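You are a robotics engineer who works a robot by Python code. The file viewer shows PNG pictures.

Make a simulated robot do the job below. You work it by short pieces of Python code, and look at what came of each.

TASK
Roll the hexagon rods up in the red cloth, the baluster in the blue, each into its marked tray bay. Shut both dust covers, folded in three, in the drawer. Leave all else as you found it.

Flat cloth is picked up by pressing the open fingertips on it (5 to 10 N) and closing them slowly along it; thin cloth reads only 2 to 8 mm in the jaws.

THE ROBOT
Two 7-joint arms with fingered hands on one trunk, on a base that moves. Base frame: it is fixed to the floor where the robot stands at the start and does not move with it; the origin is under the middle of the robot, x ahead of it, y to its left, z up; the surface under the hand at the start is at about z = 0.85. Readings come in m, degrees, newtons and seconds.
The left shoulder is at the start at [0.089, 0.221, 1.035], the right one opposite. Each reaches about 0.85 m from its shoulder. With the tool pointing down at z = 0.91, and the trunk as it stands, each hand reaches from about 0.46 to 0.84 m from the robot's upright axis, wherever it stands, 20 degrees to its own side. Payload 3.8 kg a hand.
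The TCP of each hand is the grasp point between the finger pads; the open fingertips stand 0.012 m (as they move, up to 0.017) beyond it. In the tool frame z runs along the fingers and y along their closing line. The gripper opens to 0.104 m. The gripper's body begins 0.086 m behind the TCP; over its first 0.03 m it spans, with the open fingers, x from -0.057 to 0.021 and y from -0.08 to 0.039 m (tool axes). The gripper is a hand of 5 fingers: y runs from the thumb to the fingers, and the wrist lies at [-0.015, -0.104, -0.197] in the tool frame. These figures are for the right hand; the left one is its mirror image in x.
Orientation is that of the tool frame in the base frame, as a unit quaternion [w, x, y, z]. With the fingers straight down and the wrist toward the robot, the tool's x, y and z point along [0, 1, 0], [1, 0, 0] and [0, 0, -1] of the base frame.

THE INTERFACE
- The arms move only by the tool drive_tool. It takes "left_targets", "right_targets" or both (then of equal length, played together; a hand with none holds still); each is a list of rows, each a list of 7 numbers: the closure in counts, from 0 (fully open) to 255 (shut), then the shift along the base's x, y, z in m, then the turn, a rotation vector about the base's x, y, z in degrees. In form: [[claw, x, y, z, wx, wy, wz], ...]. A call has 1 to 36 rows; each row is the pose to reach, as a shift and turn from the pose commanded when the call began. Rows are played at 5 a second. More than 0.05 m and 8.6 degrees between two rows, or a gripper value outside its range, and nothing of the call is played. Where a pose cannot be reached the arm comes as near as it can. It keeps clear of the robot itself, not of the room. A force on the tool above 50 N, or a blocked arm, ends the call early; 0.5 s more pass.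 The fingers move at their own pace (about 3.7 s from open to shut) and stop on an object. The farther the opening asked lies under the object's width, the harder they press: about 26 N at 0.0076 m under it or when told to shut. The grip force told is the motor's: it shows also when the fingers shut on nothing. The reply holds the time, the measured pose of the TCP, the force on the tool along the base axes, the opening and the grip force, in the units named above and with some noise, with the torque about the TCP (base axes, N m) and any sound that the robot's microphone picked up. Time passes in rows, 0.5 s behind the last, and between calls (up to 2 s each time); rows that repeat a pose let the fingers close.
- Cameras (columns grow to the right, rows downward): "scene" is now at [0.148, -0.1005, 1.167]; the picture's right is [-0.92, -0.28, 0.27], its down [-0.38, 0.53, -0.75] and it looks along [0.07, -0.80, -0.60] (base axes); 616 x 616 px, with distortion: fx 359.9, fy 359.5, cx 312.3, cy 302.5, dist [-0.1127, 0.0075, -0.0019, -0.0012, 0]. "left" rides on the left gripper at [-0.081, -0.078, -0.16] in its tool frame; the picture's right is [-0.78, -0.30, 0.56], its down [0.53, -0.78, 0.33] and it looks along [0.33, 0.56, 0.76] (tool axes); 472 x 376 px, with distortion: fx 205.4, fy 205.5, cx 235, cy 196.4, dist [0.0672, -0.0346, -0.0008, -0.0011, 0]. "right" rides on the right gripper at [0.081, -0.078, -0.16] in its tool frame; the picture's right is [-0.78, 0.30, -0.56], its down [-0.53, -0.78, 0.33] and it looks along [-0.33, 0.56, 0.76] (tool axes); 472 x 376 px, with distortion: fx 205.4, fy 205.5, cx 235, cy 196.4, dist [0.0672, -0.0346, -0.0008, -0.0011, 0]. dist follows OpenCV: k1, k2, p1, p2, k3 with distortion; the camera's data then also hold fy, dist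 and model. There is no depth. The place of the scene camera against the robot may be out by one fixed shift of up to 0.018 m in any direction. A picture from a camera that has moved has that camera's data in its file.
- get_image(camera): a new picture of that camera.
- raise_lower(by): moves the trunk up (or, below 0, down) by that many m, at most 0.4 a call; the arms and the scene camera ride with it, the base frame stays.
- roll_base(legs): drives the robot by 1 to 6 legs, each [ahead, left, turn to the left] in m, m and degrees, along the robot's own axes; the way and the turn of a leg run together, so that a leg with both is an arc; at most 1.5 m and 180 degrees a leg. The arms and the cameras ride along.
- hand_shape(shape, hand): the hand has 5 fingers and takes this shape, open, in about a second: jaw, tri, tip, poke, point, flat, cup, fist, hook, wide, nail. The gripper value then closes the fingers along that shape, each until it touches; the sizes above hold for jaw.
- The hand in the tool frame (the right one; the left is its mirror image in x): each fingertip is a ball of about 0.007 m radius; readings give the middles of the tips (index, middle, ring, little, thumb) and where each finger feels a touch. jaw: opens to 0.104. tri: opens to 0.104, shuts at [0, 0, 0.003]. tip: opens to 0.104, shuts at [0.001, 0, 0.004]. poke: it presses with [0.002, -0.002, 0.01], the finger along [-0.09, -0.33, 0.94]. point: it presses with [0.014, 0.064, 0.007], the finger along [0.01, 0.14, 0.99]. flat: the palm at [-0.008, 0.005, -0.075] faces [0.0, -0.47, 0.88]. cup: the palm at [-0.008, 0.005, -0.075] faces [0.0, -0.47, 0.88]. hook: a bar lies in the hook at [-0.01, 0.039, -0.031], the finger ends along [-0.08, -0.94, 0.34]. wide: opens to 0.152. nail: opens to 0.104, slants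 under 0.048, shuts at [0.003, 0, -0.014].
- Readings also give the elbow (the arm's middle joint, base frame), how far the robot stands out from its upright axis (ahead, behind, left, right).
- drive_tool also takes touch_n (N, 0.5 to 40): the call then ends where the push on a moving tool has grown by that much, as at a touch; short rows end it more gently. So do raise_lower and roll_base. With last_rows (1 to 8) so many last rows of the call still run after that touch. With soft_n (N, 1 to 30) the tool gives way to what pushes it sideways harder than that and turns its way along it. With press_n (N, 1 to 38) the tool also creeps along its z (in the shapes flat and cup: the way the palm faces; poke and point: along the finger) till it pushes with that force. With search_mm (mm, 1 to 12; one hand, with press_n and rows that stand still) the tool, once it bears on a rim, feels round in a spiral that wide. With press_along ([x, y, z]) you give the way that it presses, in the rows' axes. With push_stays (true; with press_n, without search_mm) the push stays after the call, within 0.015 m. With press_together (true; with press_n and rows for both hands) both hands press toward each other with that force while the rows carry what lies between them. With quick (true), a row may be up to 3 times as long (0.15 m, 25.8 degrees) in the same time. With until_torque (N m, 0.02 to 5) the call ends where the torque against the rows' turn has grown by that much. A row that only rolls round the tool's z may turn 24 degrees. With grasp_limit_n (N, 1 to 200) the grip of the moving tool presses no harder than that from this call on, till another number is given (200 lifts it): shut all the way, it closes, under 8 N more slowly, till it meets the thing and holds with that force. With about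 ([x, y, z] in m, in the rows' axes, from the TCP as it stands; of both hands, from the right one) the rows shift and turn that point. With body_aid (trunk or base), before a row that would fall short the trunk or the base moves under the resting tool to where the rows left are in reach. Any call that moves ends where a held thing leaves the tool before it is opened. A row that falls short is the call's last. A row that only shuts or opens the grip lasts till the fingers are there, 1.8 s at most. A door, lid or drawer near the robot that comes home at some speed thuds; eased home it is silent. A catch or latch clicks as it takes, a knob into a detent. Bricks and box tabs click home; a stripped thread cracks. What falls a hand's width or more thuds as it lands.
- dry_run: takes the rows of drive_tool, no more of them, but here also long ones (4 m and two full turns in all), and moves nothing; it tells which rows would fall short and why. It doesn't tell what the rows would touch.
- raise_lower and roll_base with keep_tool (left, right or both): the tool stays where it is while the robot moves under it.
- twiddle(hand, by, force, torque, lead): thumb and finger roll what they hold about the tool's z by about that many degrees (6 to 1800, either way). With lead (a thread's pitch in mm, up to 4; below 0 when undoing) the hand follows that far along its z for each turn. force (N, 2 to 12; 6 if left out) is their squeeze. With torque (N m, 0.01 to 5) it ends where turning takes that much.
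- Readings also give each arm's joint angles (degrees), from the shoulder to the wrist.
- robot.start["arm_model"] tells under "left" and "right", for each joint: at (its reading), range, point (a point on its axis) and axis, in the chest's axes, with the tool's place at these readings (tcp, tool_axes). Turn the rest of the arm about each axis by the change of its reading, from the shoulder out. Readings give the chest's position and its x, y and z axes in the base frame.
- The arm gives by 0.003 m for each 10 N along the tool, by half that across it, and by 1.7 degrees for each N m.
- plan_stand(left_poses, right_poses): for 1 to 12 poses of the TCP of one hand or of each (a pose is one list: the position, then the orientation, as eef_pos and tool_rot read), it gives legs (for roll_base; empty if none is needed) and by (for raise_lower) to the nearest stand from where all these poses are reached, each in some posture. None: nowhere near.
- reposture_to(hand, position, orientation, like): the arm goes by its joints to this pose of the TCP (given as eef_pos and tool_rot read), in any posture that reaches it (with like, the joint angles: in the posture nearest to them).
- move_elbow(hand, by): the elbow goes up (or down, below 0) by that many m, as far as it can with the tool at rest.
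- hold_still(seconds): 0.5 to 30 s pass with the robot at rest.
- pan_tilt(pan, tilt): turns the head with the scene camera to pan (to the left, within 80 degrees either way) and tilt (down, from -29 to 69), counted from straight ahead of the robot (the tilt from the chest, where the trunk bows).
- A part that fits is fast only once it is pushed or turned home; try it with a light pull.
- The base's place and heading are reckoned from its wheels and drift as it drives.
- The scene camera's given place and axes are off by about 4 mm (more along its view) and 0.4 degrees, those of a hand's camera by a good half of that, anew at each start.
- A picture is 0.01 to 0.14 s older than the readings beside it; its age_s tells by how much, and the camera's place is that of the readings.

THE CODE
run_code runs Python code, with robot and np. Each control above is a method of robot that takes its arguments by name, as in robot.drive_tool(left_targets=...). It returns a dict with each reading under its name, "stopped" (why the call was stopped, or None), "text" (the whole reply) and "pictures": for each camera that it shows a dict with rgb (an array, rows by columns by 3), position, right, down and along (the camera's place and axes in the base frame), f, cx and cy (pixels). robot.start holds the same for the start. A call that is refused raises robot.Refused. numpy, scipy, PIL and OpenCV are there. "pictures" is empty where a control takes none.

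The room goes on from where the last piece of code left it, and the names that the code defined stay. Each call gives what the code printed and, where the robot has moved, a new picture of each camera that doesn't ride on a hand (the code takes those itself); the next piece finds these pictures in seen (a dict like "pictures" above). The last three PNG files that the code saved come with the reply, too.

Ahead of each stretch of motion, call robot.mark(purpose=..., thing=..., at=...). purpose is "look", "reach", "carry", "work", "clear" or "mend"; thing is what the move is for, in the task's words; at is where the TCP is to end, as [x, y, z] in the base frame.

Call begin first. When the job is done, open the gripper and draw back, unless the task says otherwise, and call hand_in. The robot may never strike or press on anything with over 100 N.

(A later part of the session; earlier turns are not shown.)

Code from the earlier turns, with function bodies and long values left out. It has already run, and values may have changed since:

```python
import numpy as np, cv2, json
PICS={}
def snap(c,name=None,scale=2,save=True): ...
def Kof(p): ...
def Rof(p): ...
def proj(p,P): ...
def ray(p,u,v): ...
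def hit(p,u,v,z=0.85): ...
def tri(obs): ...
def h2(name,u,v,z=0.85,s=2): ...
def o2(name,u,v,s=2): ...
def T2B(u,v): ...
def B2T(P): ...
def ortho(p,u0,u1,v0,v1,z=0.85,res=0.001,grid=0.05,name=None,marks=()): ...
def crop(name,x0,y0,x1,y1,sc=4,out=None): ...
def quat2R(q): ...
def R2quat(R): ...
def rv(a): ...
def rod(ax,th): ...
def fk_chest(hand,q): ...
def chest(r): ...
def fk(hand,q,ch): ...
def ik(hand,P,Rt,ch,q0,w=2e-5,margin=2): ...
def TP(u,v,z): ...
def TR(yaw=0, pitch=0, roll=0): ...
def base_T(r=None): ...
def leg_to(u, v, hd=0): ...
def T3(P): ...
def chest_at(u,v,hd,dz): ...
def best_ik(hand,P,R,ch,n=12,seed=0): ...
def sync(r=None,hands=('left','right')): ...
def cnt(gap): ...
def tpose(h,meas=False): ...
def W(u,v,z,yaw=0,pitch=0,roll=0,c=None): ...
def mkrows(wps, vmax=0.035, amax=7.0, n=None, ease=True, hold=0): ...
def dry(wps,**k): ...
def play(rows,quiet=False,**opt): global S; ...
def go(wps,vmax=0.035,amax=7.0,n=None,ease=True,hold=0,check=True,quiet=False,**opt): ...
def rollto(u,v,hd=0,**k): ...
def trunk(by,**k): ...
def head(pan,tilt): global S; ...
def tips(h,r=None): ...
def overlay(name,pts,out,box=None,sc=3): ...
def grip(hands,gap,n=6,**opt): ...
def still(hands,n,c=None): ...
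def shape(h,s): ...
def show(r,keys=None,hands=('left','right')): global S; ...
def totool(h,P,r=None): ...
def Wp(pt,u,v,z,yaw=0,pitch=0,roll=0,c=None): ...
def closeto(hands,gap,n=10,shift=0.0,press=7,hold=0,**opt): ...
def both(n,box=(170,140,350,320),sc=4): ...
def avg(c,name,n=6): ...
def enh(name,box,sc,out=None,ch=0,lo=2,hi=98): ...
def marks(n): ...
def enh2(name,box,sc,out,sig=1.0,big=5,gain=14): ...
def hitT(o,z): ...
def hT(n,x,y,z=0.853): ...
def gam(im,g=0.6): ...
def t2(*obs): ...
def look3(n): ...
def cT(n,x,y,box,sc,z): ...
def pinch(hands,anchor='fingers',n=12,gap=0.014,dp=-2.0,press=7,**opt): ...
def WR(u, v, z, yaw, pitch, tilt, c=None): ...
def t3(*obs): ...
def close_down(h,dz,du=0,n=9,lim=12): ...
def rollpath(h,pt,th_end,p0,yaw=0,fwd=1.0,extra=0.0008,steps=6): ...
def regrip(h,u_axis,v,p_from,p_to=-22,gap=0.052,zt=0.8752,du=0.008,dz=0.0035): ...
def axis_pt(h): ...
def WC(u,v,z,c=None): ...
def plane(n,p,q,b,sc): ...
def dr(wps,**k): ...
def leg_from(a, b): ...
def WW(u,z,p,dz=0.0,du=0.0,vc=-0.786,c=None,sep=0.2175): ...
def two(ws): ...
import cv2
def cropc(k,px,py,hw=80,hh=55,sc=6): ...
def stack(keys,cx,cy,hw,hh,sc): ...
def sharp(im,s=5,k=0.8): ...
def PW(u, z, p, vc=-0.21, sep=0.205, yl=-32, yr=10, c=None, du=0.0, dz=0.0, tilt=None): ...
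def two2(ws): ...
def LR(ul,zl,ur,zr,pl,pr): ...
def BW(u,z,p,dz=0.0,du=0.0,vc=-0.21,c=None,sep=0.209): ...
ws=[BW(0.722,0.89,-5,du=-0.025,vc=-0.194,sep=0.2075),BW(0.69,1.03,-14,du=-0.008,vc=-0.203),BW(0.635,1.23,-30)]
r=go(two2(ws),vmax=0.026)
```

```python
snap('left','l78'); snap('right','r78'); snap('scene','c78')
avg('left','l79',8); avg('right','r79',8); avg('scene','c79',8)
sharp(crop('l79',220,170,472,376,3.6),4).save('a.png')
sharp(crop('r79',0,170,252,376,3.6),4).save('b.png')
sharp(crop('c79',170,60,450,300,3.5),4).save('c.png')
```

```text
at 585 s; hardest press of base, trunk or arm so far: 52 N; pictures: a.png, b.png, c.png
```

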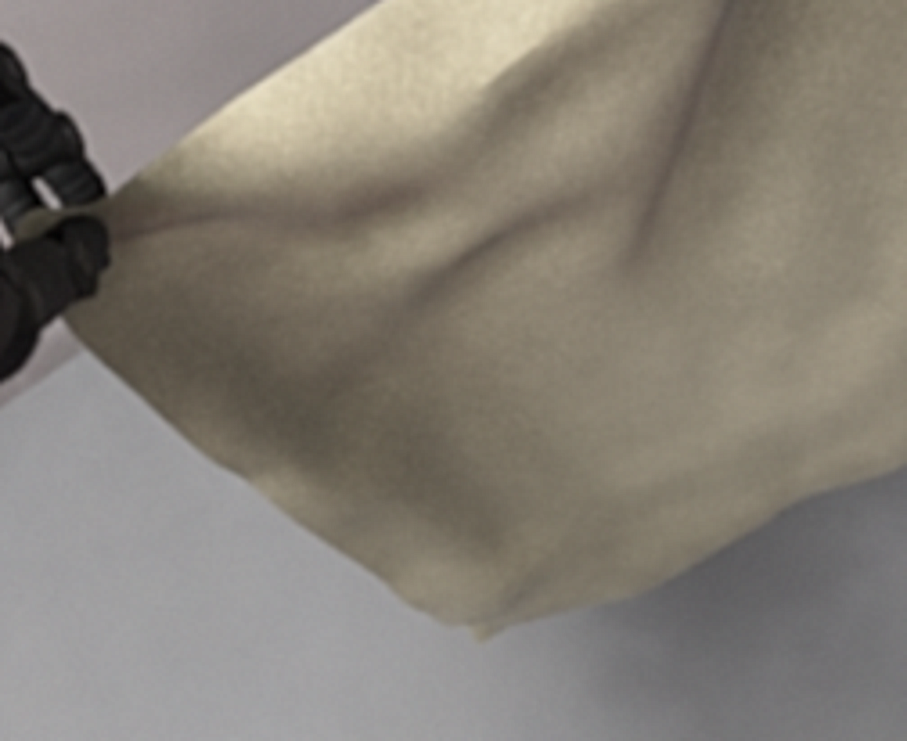

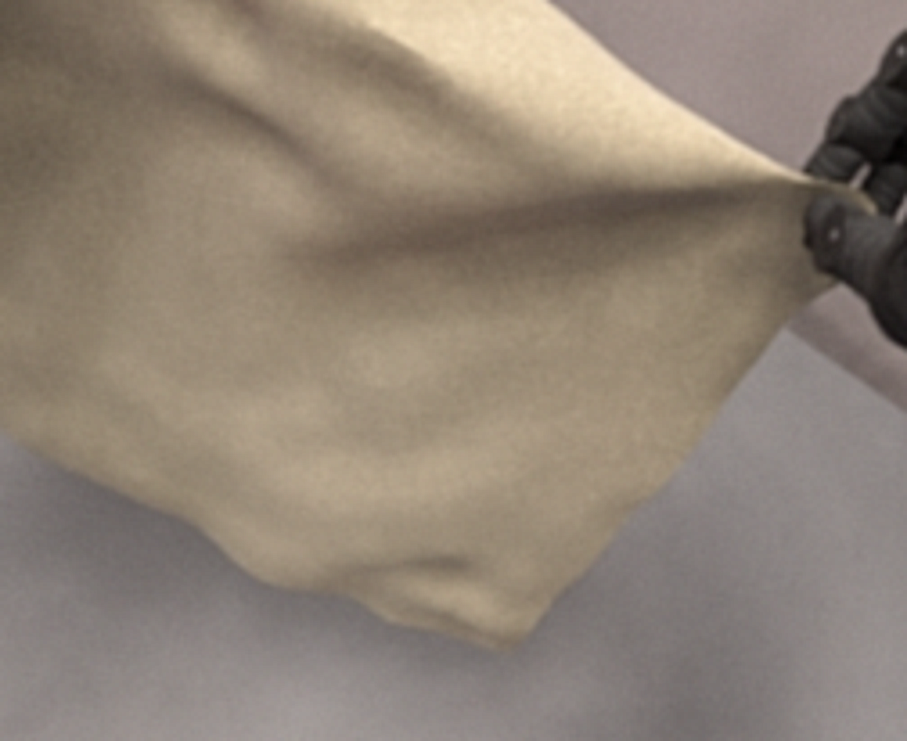

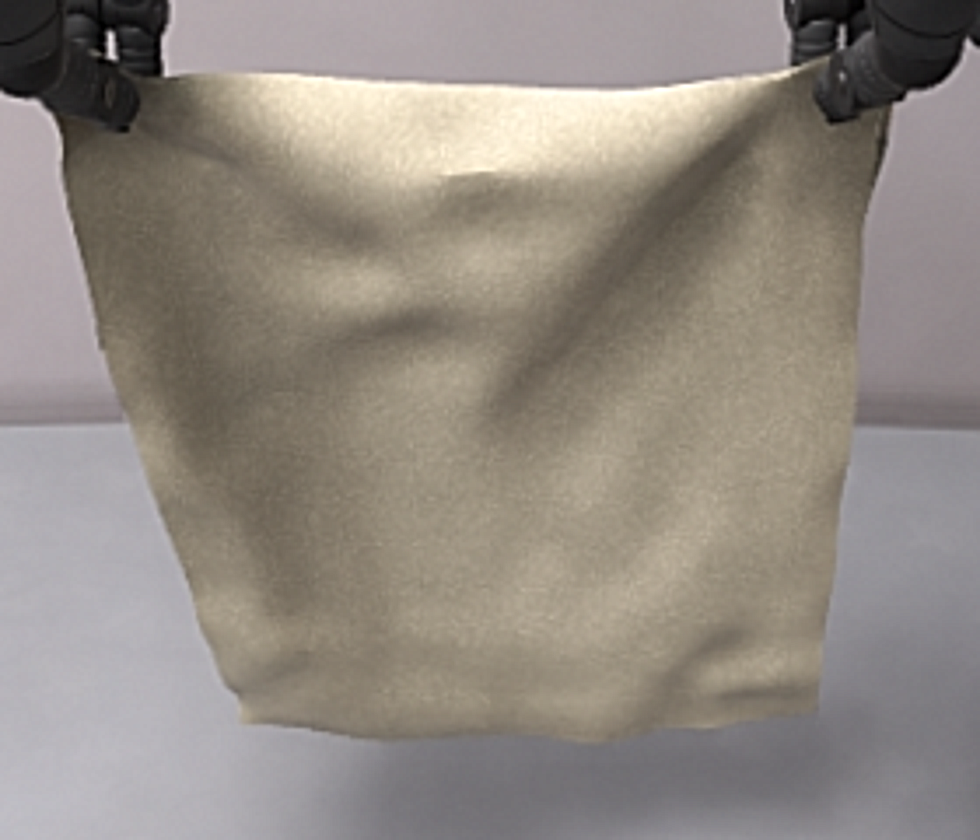

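```python
C=(170,60)
print('BL',t3(('c79',241,722,C,3.5),('l79',482,643,(220,170),3.6)))
print('BR',t3(('c79',817,714,C,3.5),('r79',515,648,(0,170),3.6)))
print('AL',t3(('c79',100,348,C,3.5),('l79',225,467,(220,170),3.6)))
def atu(n,x,y,box,sc,u):
    a=cT(n,x,y,box,sc,1.0); b=cT(n,x,y,box,sc,0.8); t=(u-a[0])/(b[0]-a[0]); return np.round(a+t*(b-a),4)
for nm,(x,y) in dict(BL=(241,722),BR=(817,714),mid=(500,738),AL=(100,348),TL=(62,125),TR=(888,120),top=(500,88)).items():
    print(nm,atu('c79',x,y,C,3.5,0.635),atu('c79',x,y,C,3.5,0.645))
```

```text
BL (array([ 0.6393, -0.0958,  0.9554]), array([0.0043, 0.0043]))
BR (array([ 0.6617, -0.3607,  0.9373]), array([0.0002, 0.0002]))
AL (array([ 0.6042, -0.092 ,  1.1621]), array([0.0079, 0.0079]))
BL [ 0.635  -0.0926  0.9592] [ 0.645  -0.0896  0.9486]
BR [ 0.635  -0.3508  0.9651] [ 0.645  -0.3544  0.9547]
mid [ 0.635  -0.209   0.9486] [ 0.645  -0.209   0.9377]
AL [ 0.635  -0.073   1.1446] [ 0.645  -0.0695  1.1388]
TL [ 0.635  -0.0782  1.2196] [ 0.645  -0.0748  1.2158]
TR [ 0.635  -0.3244  1.221 ] [ 0.645  -0.3274  1.2172]
top [ 0.635  -0.209   1.2276] [ 0.645  -0.209   1.2239]
at 585 s; hardest press of base, trunk or arm so far: 52 N; pictures: none, as the robot has not moved
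```

```python
def proj(n,P):
    p=PICS[n]; d=np.asarray(P)-np.array(p['position'])
    X=np.array([[d@np.array(p['right']),d@np.array(p['down']),d@np.array(p['along'])]])
    K=np.array([[p['f'],0,p['cx']],[0,p.get('fy',p['f']),p['cy']],[0,0,1]])
    return cv2.projectPoints(X,np.zeros(3),np.zeros(3),K,np.array(p['dist'],float))[0][0,0]
from PIL import ImageDraw
im=gam(sharp(crop('l79',225,225,385,365,6),6),0.8); d=ImageDraw.Draw(im)
for u in (0.635,0.65,0.665,0.68,0.695):
    q=atu('c79',100,348,C,3.5,u)+np.array([-0.004,-0.009,0]); x,y=proj('l79',TP(*q)); print(u,q,x,y)
    X,Y=(x-225)*6,(y-225)*6; d.ellipse([X-3,Y-3,X+3,Y+3],fill='red')
im.save('a.png')
gam(sharp(crop('c79',175,80,255,220,7),7),0.8).save('b.png')
gam(sharp(crop('c77',175,80,255,220,7),7),0.8).save('c.png')
```

```text
0.635 [ 0.631  -0.082   1.1446] 269.7473103126337 294.4557875242647
0.65 [ 0.646  -0.0767  1.1359] 267.01604776914587 289.4148608785636
0.665 [ 0.661  -0.0715  1.1272] 264.72984316880667 285.0371813680665
0.68 [ 0.676  -0.0662  1.1185] 262.68301080565334 281.27166734628025
0.695 [ 0.691  -0.061   1.1098] 260.9424811279936 277.9310445067012
at 585 s; hardest press of base, trunk or arm so far: 52 N; pictures: a.png, b.png, c.png
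```

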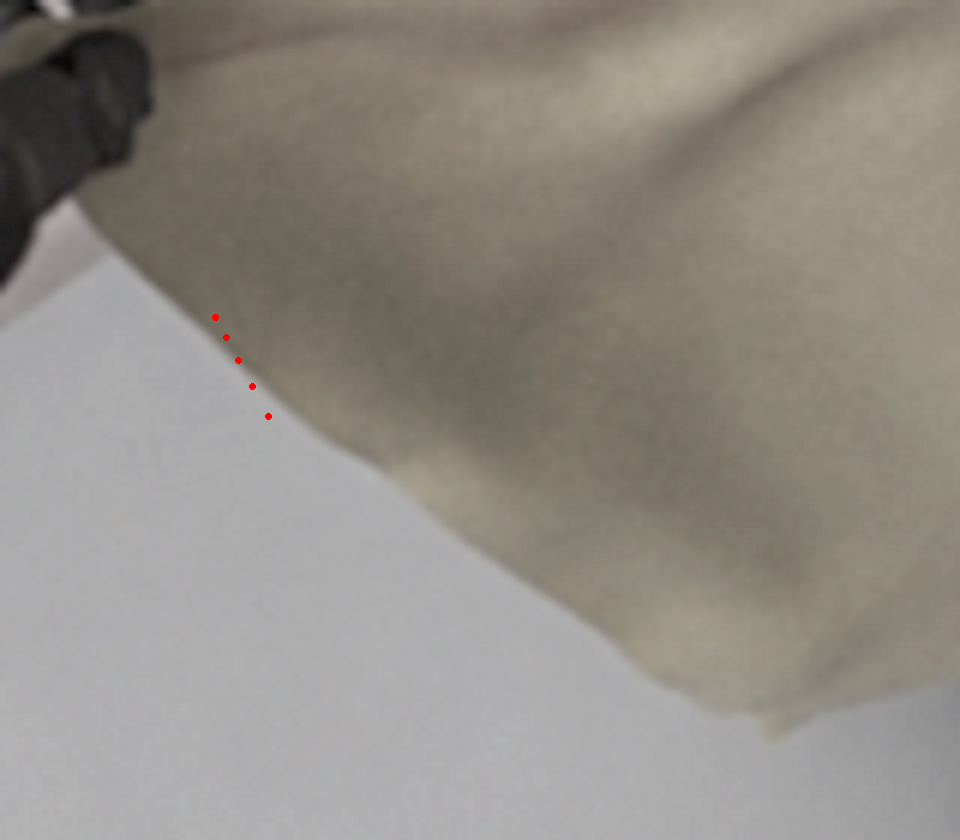

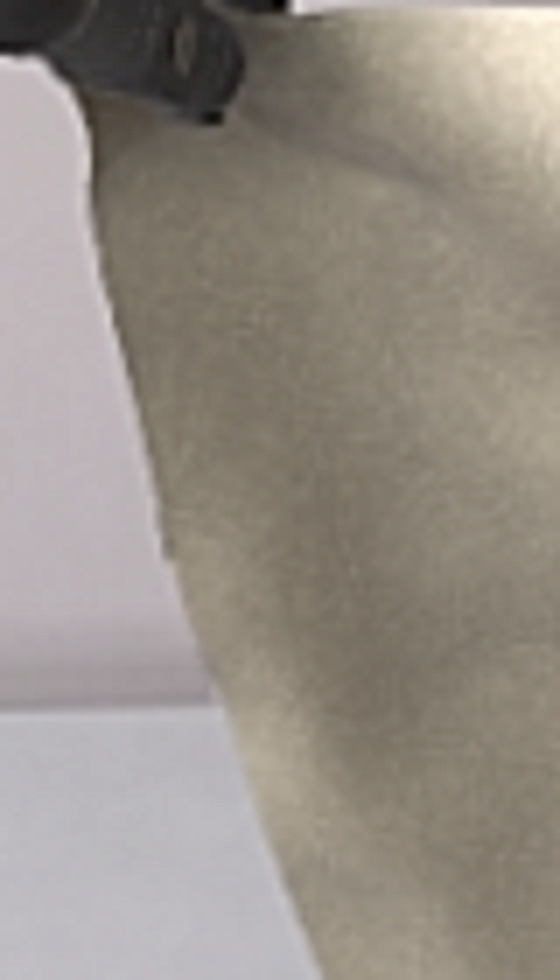

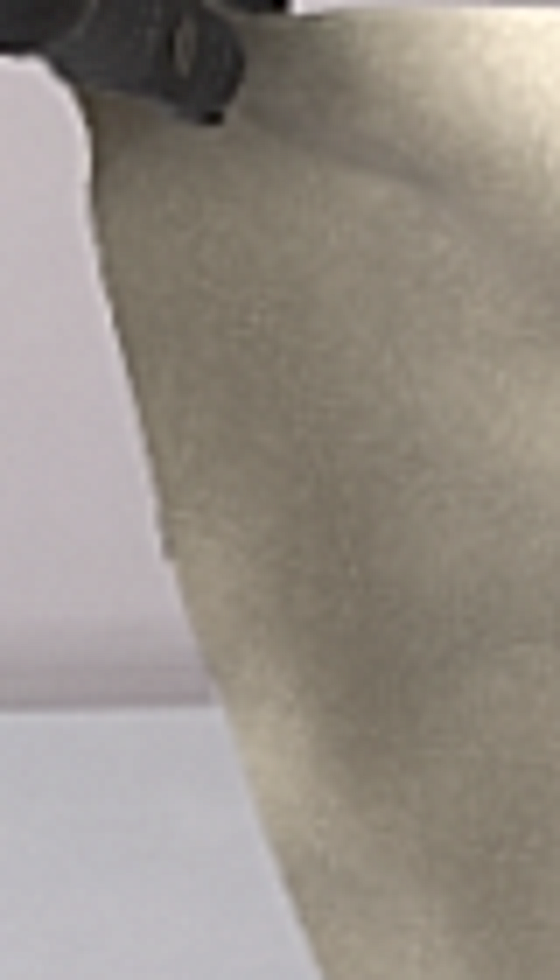

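```python
robot.mark(purpose='carry',thing='beige dust cover',at=TP(0.25,-0.89,1.23).tolist())
b=base_T(); print(b)
legs=[leg_from(tuple(b),(-0.225,-0.31,0.0)),leg_from((-0.225,-0.31,0.0),(-0.247,-0.786,0.0))]
r=robot.roll_base(legs=legs); sync(r); show(r); print(base_T())
robot.hold_still(seconds=0.5)
avg('left','l80',3); avg('right','r80',3); avg('scene','c80',6)
gam(crop('c80',130,230,490,490,2.8),0.7).save('a.png')
gam(crop('l80',0,0,472,376,2),0.8).save('b.png')
```

```text
[ 0.1379 -0.2102  0.3   ]
t 591.2 stopped: None
  left T [ 0.2473 -0.6872  1.2263] ypr [ -9.4 -29.4   0.2] F [-1.5, -0.5, 0.5] Tq [0.08, -0.01, 0.09] gap 0.007 gf 17.6 q [ 48  26 -26 131  19 -95  34] elb [-0.02 -0.45  1.09]
  right T [ 0.2481 -0.8971  1.2273] ypr [  6.9 -29.6  -0. ] F [0.2, 0.5, -1.0] Tq [-0.04, -0.09, -0.07] gap 0.0078 gf 18.7 q [ 56  36 -35 131  25 -93  45] elb [-0.02 -1.17  1.13]
[-0.252  -0.7877  0.    ]
at 592 s; hardest press of base, trunk or arm so far: 52 N; pictures: scene, a.png, b.png
```

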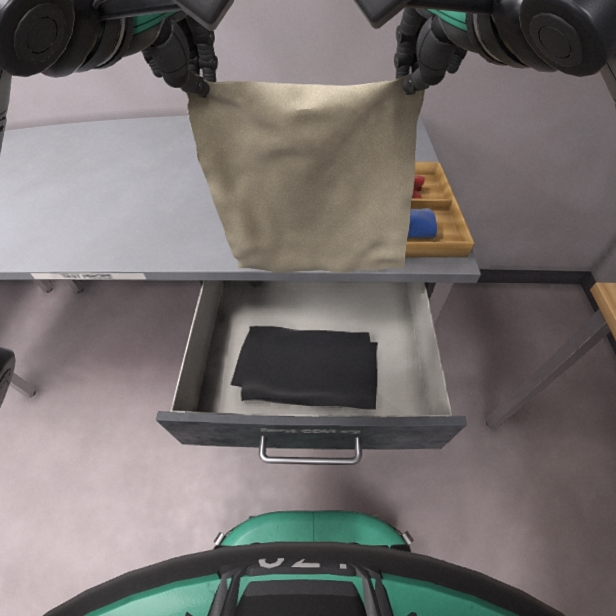

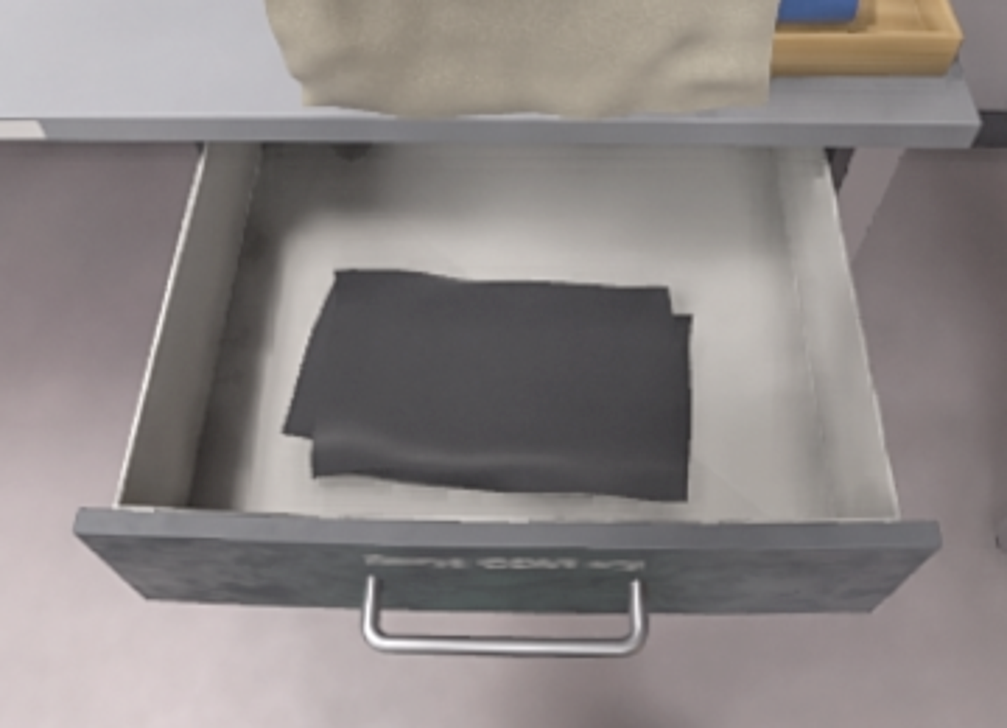

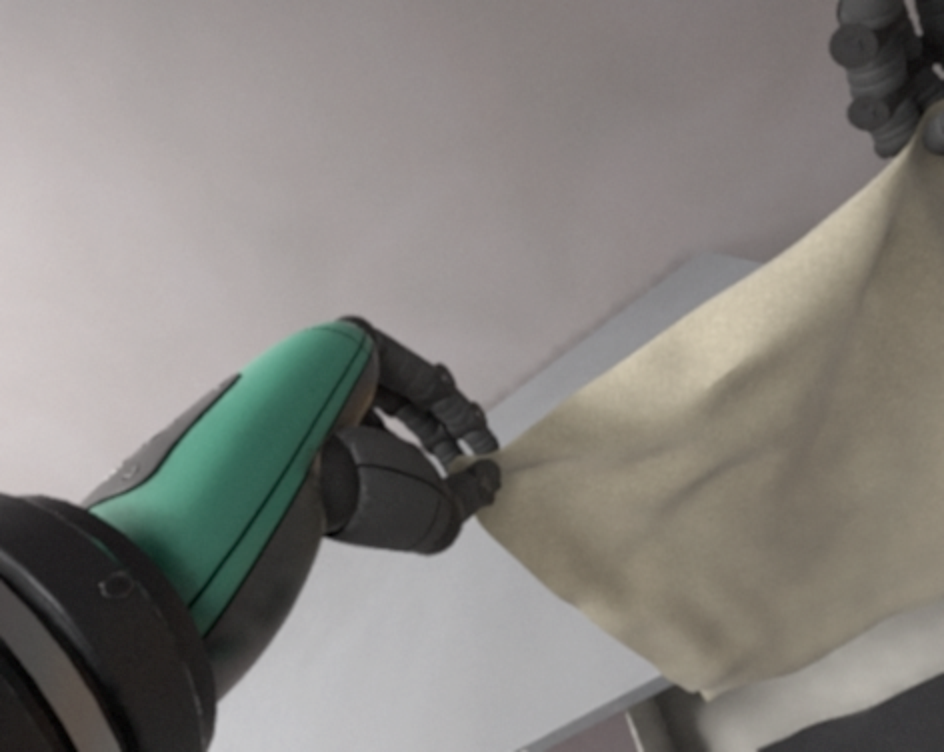

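```python
C=(130,230)
for nm,(x,y) in dict(FL=(335,270),FR=(668,288),FR2=(692,315),NR=(686,501),NL=(313,478),NL2=(283,433)).items():
    print(nm,cT('c80',x,y,C,2.8,0.70))
print('front top inner',cT('c80',80,508,C,2.8,0.82),cT('c80',935,522,C,2.8,0.82),'outer',cT('c80',73,530,C,2.8,0.82),cT('c80',941,545,C,2.8,0.82))
print('table edge',cT('c80',150,118,C,2.8,0.853),cT('c80',900,124,C,2.8,0.853))
print('handle',cT('c80',385,645,C,2.8,0.758),cT('c80',625,650,C,2.8,0.758))
print('grey thickness',t3(('c58',312,213,(150,260),3.2),('l58',695,567,(0,0),2)),t3(('c58',692,234,(150,260),3.2),('r58',233,564,(0,0),2)),t3(('c58',718,266,(150,260),3.2),('r58',236,595,(0,0),2)))
```

```text
FL [ 0.3079 -0.6489  0.7   ]
FR [ 0.2902 -0.9144  0.7   ]
FR2 [ 0.2651 -0.9308  0.7   ]
NR [ 0.1143 -0.911   0.7   ]
NL [ 0.1317 -0.6509  0.7   ]
NL2 [ 0.1659 -0.6253  0.7   ]
front top inner [ 0.0617 -0.5424  0.82  ] [ 0.0521 -1.0317  0.82  ] outer [ 0.0485 -0.5414  0.82  ] [ 0.0386 -1.0321  0.82  ]
table edge [ 0.3336 -0.536   0.853 ] [ 0.3271 -1.0641  0.853 ]
handle [ 0.004  -0.7161  0.758 ] [ 0.0008 -0.8562  0.758 ]
grey thickness (array([ 0.2786, -0.6594,  0.7489]), array([0.0028, 0.0028])) (array([ 0.3057, -0.9138,  0.6826]), array([0.0011, 0.0011])) (array([ 0.2886, -0.934 ,  0.666 ]), array([0.0001, 0.0001]))
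at 592 s; hardest press of base, trunk or arm so far: 52 N; pictures: none, as the robot has not moved
```

```python
robot.mark(purpose='work',thing='beige dust cover',at=TP(0.137,-0.891,0.853).tolist())
V=-0.787
ws=[BW(0.252,1.10,-19,dz=0.012,vc=V),BW(0.280,1.02,-13,dz=0.014,du=0.008,vc=V),BW(0.272,0.982,-10,dz=0.014,du=0.010,vc=V),BW(0.205,0.917,-7,dz=0.014,du=0.010,vc=V),BW(0.135,0.853,-4,dz=0.012,du=0.010,vc=V)]
print(dr(two2(ws)))
r=go(two2(ws),vmax=0.017)
avg('left','l81',5); avg('right','r81',5); avg('scene','c81',5)
gam(crop('c81',130,230,490,490,2.8),0.8).save('a.png')
gam(crop('l81',0,0,472,376,2),0.8).save('b.png')
gam(crop('r81',0,0,472,376,2),0.8).save('c.png')
```

```text
every row is in reach
t 599.3 stopped: None
  left T [ 0.1454 -0.6818  0.8644] ypr [-9.1 -4.3 -0.2] F [-1.2, -0.1, 0.0] Tq [0.02, -0.16, 0.03] gap 0.007 gf 17.9 q [  5  36 -38 126   3 -70  43] elb [-0.19 -0.41  1.01]
  right T [ 0.1344 -0.8914  0.8526] ypr [ 7.  -4.3  0.1] F [0.2, 0.4, 0.3] Tq [-0.05, 0.06, -0.02] gap 0.0078 gf 17.9 q [ 16  45 -54 125   2 -70  59] elb [-0.16 -1.2   1.04]
at 600 s; hardest press of base, trunk or arm so far: 52 N; pictures: scene, a.png, b.png, c.png
```

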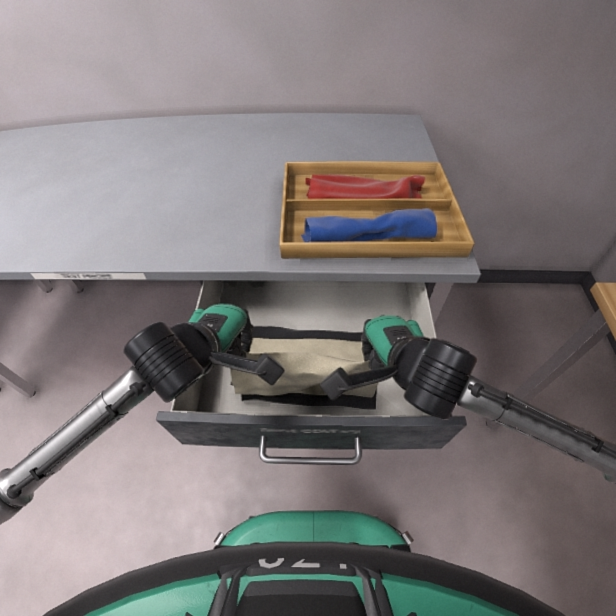

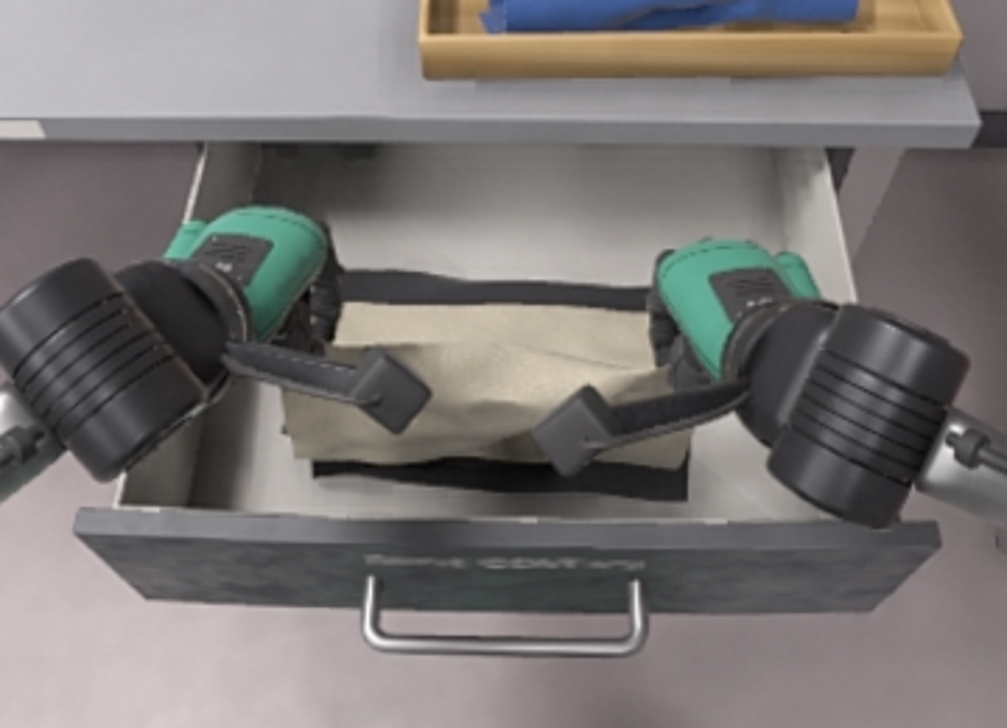

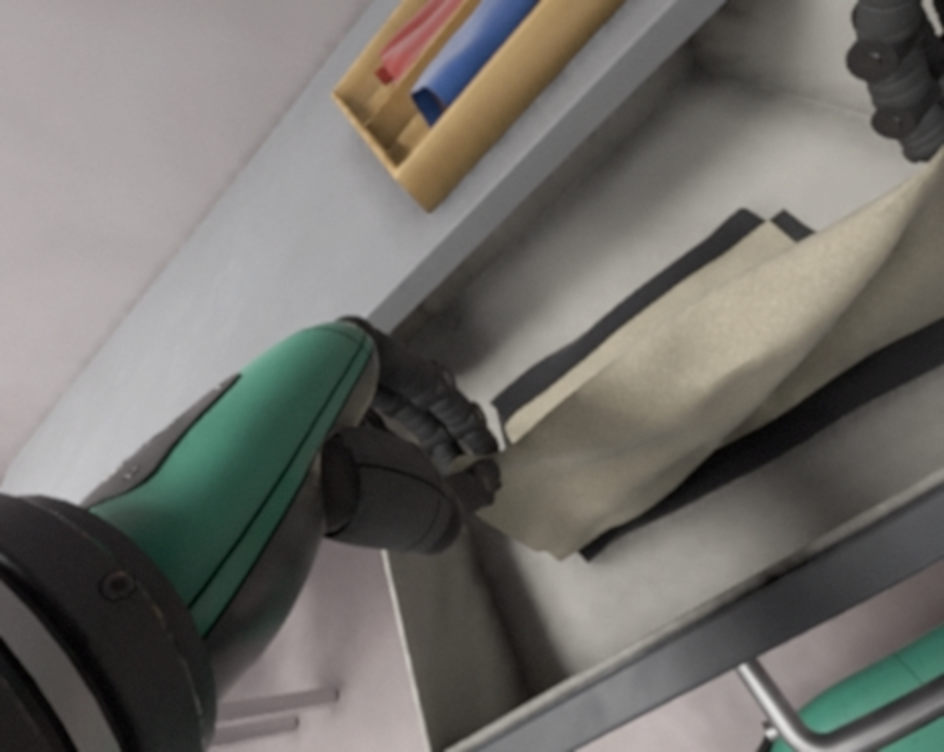

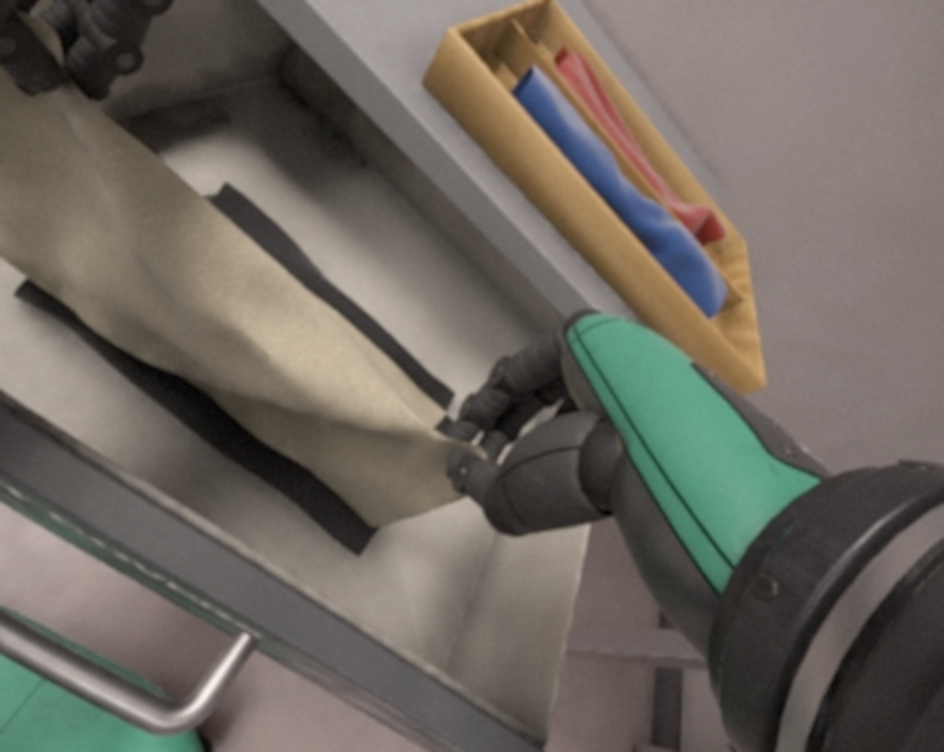

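```python
C=(130,230)
for z in (0.705,0.715):
    print(z,'far',cT('c81',345,302,C,2.8,z),cT('c81',500,304,C,2.8,z),cT('c81',645,312,C,2.8,z))
    print('  bend',cT('c81',296,459,C,2.8,z),cT('c81',480,458,C,2.8,z),cT('c81',684,469,C,2.8,z))
    print('  l: FL',hT('l81',504,425,z),'FR',hT('l81',768,220,z),' r: FR',hT('r81',447,413,z),'bend',hT('r81',378,528,z))
```

```text
0.705 far [ 0.2746 -0.6609  0.705 ] [ 0.2728 -0.7814  0.705 ] [ 0.2651 -0.8935  0.705 ]
  bend [ 0.1437 -0.6383  0.705 ] [ 0.1452 -0.768   0.705 ] [ 0.1359 -0.9109  0.705 ]
  l: FL [ 0.2704 -0.6587  0.705 ] FR [ 0.2599 -0.9238  0.705 ]  r: FR [ 0.2678 -0.9168  0.705 ] bend [ 0.1429 -0.9124  0.705 ]
0.715 far [ 0.2683 -0.6628  0.715 ] [ 0.2666 -0.7816  0.715 ] [ 0.259  -0.8919  0.715 ]
  bend [ 0.1394 -0.6406  0.715 ] [ 0.1409 -0.7684  0.715 ] [ 0.1317 -0.9091  0.715 ]
  l: FL [ 0.2631 -0.6616  0.715 ] FR [ 0.253  -0.9181  0.715 ]  r: FR [ 0.26   -0.9137  0.715 ] bend [ 0.1393 -0.9093  0.715 ]
at 600 s; hardest press of base, trunk or arm so far: 52 N; pictures: none, as the robot has not moved
```

```python
robot.mark(purpose='work',thing='beige dust cover',at=TP(0.26,-0.891,0.725).tolist())
ws=[BW(0.142,0.842,-4,dz=0.003,du=0.006,vc=V),BW(0.166,0.824,-5,du=0.006,vc=V),BW(0.212,0.781,-7,du=0.007,vc=V),BW(0.260,0.725,-9,du=0.008,vc=V)]
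print(dr(two2(ws)))
r=go(two2(ws),vmax=0.014)
avg('left','l82',5); avg('right','r82',5); avg('scene','c82',5)
gam(crop('c82',170,270,450,450,3.6),0.8).save('a.png')
gam(crop('l82',0,0,472,376,2),0.8).save('b.png')
gam(crop('r82',0,0,472,376,2),0.8).save('c.png')
```

```text
every row is in reach
t 603.4 stopped: None
  left T [ 0.2678 -0.6813  0.7245] ypr [-9.  -9.1 -0.1] F [-1.1, 0.0, 0.2] Tq [0.01, -0.12, 0.02] gap 0.007 gf 17.8 q [ 18  22 -42  80  -2 -39  42] elb [-0.13 -0.48  0.99]
  right T [ 0.2596 -0.8911  0.7247] ypr [ 7.1 -9.1 -0.2] F [0.6, 0.3, 0.1] Tq [-0.04, 0.09, -0.03] gap 0.0078 gf 17.8 q [ 24  27 -56  82  -5 -42  58] elb [-0.11 -1.12  1.01]
at 603 s; hardest press of base, trunk or arm so far: 52 N; pictures: scene, a.png, b.png, c.png
```

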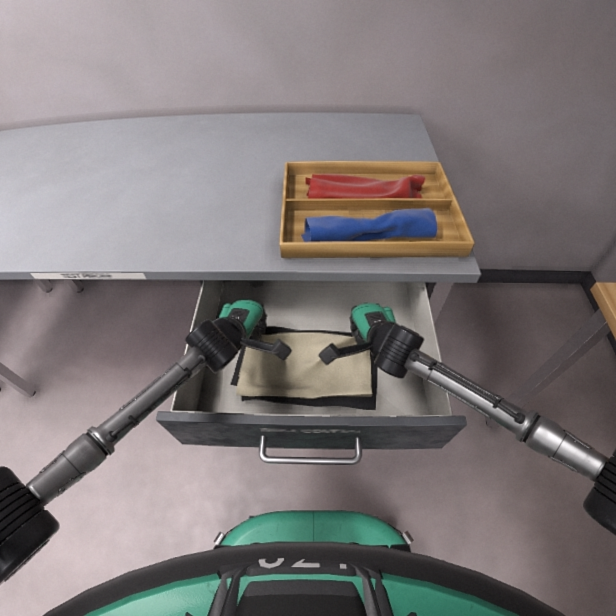

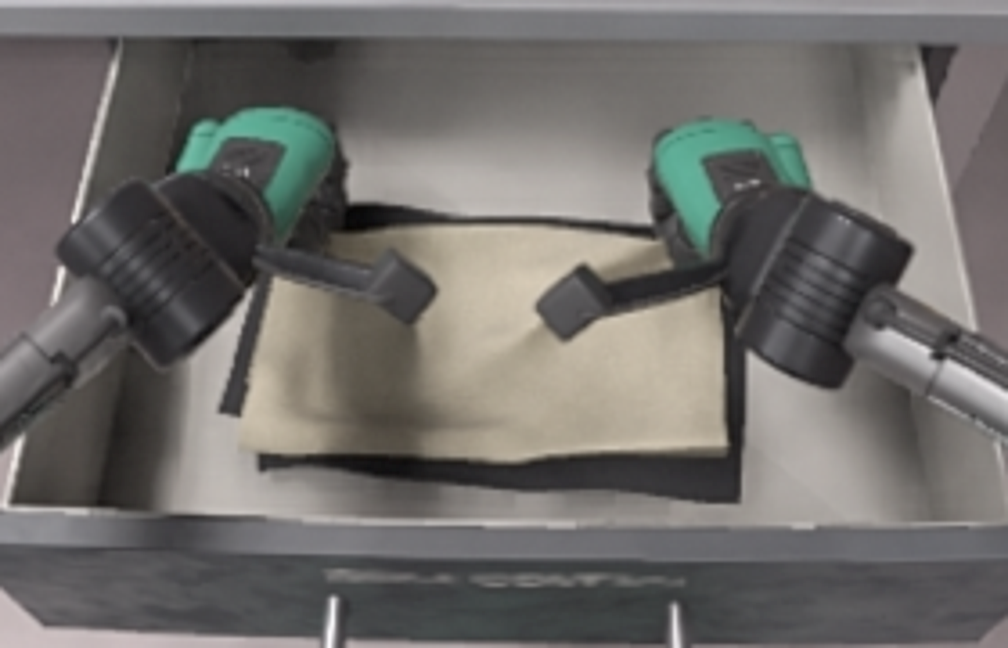

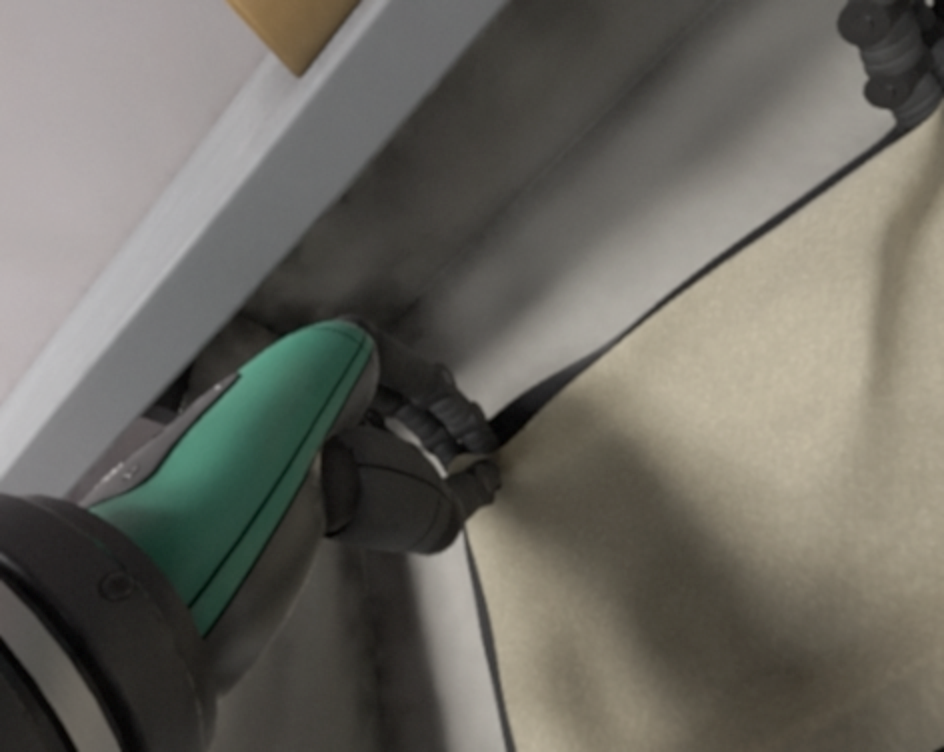

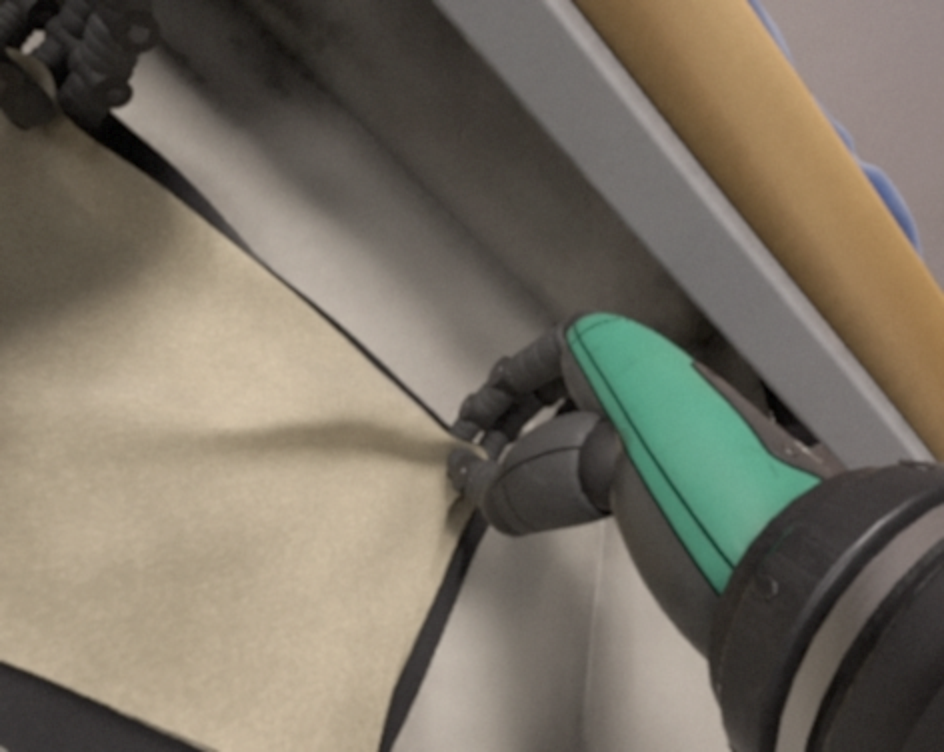

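```python
robot.mark(purpose='clear',thing='beige dust cover',at=TP(0.16,-0.96,0.94).tolist())
c=cnt(0.034)
r=go(two2([BW(0.262,0.731,-9,du=0.008,vc=V,c=c)]),n=6,quiet=True)
wps={'left':[W(0.266,-0.681,0.77,-9,-10,c=c),W(0.225,-0.65,0.89,-9,-14,c=cnt(0.05)),W(0.20,-0.585,0.98,-9,-18,c=cnt(0.06))],
     'right':[W(0.258,-0.892,0.77,7,-10,c=c),W(0.215,-0.915,0.875,5,-17,c=c),W(0.16,-0.96,0.94,2,-26,c=c)]}
print(dr(wps))
r=go(wps,vmax=0.032)
avg('scene','c83',10); avg('left','l83',6); avg('right','r83',6)
sharp(gam(crop('c83',200,300,420,430,4.6),0.8),5).save('a.png')
gam(crop('l83',0,0,472,376,2),0.8).save('b.png')
gam(crop('r83',0,0,472,376,2),0.8).save('c.png')
```

```text
every row is in reach
t 608.2 stopped: None
  left T [ 0.1999 -0.5851  0.9799] ypr [ -8.9 -17.7   0.2] F [-1.4, -0.1, 0.2] Tq [0.02, -0.12, 0.05] gap 0.0582 gf 0.0 q [  2  57 -18 134  18 -58  44] elb [-0.2  -0.33  1.09]
  right T [ 0.1603 -0.9593  0.9404] ypr [  2.  -25.9  -0. ] F [0.6, 0.4, -0.5] Tq [-0.04, -0.01, -0.07] gap 0.0314 gf 0.0 q [  6  61 -44 138 -18 -62  76] elb [-0.2  -1.26  1.1 ]
at 608 s; hardest press of base, trunk or arm so far: 52 N; pictures: scene, a.png, b.png, c.png
```

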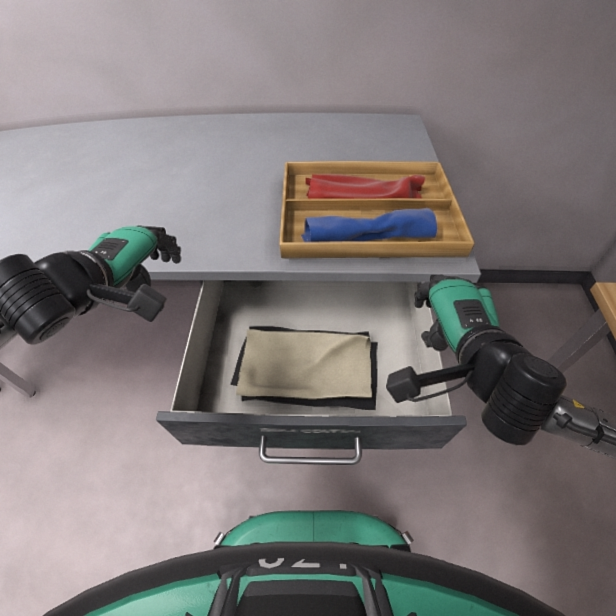

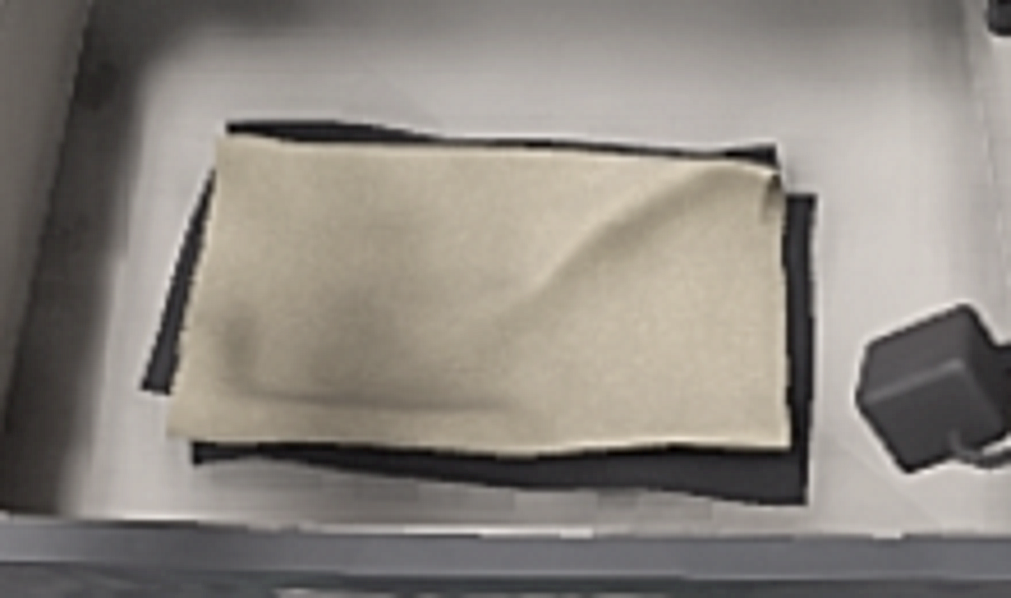

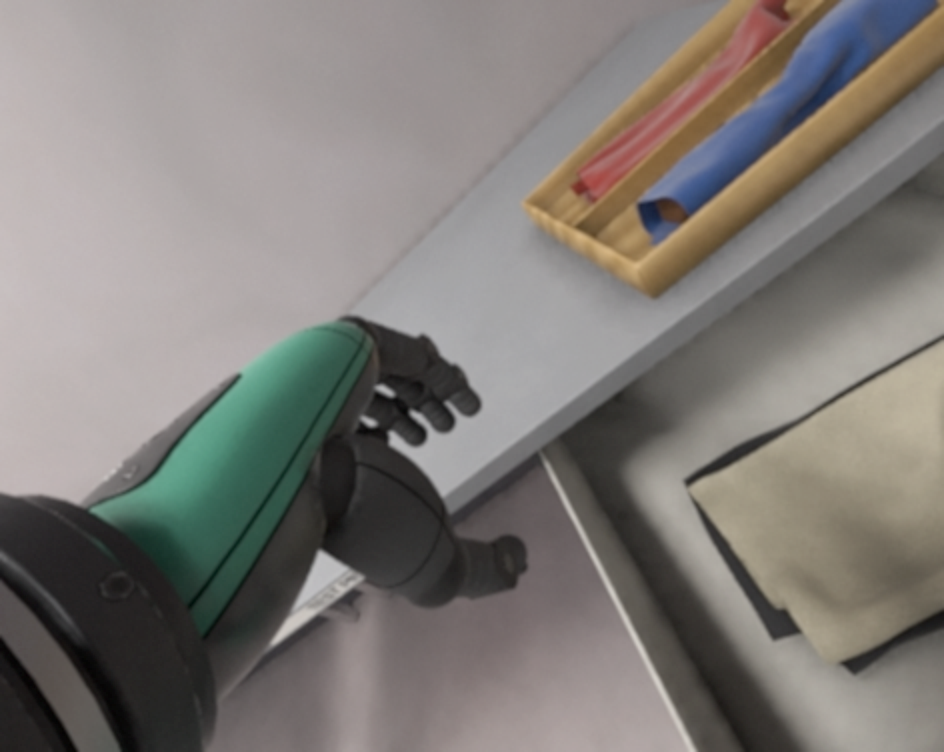

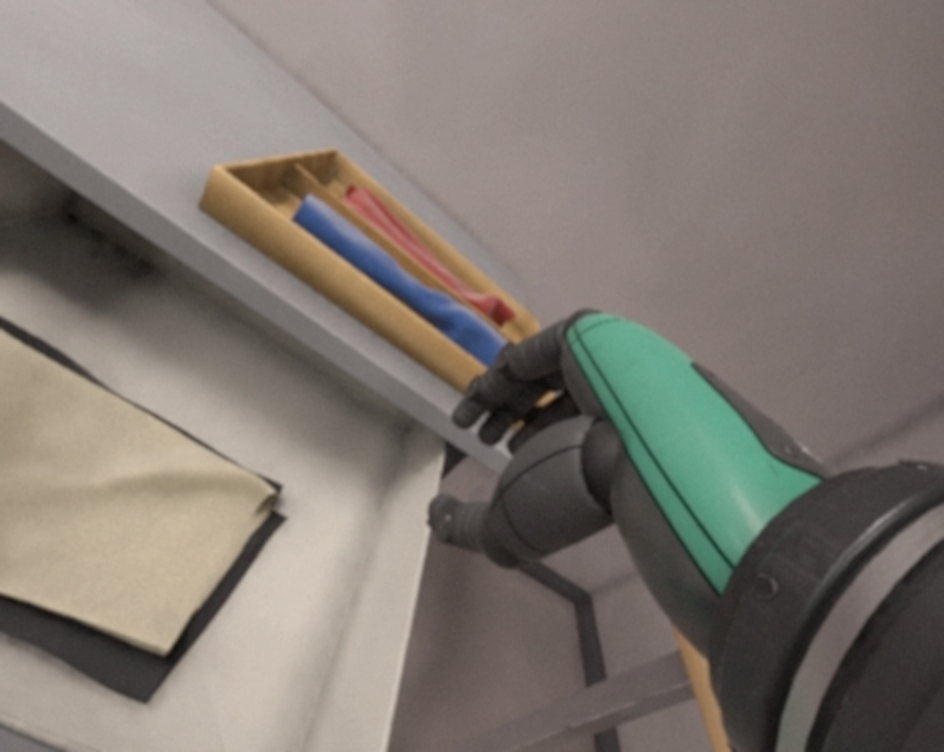

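```python
C=(200,300)
for nm,(x,y) in dict(FL=(218,135),FR=(778,172),NR=(790,450),NL=(168,436)).items(): print(nm,cT('c83',x,y,C,4.6,0.715))
robot.mark(purpose='reach',thing='drawer',at=TP(0.01,-0.786,0.75).tolist())
b=base_T()
r=robot.roll_base(legs=[leg_from(tuple(b),(-0.33,-0.615,0.0))]); sync(r); show(r); print(base_T())
c=cnt(0.028)
wps={'right':[W(0.02,-0.786,0.90,0,-28,c=c),W(-0.022,-0.786,0.795,0,-34,c=c)]}
print(dr(wps))
print(dr({'right':wps['right']+[W(0.01,-0.786,0.75,0,-36,c=c),W(0.32,-0.786,0.75,0,-38,c=c)]}))
avg('scene','c84',6)
gam(crop('c84',300,330,560,500,3.8),0.8).save('a.png')
```

```text
FL [ 0.2901 -0.6478  0.715 ]
FR [ 0.2689 -0.9115  0.715 ]
NR [ 0.1311 -0.9039  0.715 ]
NL [ 0.1376 -0.6423  0.715 ]
t 610.5 stopped: None
  left T [ 0.1215 -0.4113  0.9797] ypr [ -8.9 -18.1  -0.2] F [-1.3, 0.1, 1.0] Tq [0.04, -0.04, 0.03] gap 0.0582 gf 0.1 q [  1  57 -18 134  18 -58  45] elb [-0.28 -0.16  1.09]
  right T [ 0.0806 -0.7861  0.9403] ypr [  1.8 -25.9  -0.1] F [0.4, 0.0, -0.1] Tq [-0.02, 0.02, -0.02] gap 0.0314 gf 0.0 q [  6  61 -44 138 -18 -62  76] elb [-0.27 -1.08  1.1 ]
[-0.3255 -0.6146  0.    ]
every row is in reach
every row is in reach
at 610 s; hardest press of base, trunk or arm so far: 52 N; pictures: scene, a.png
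```

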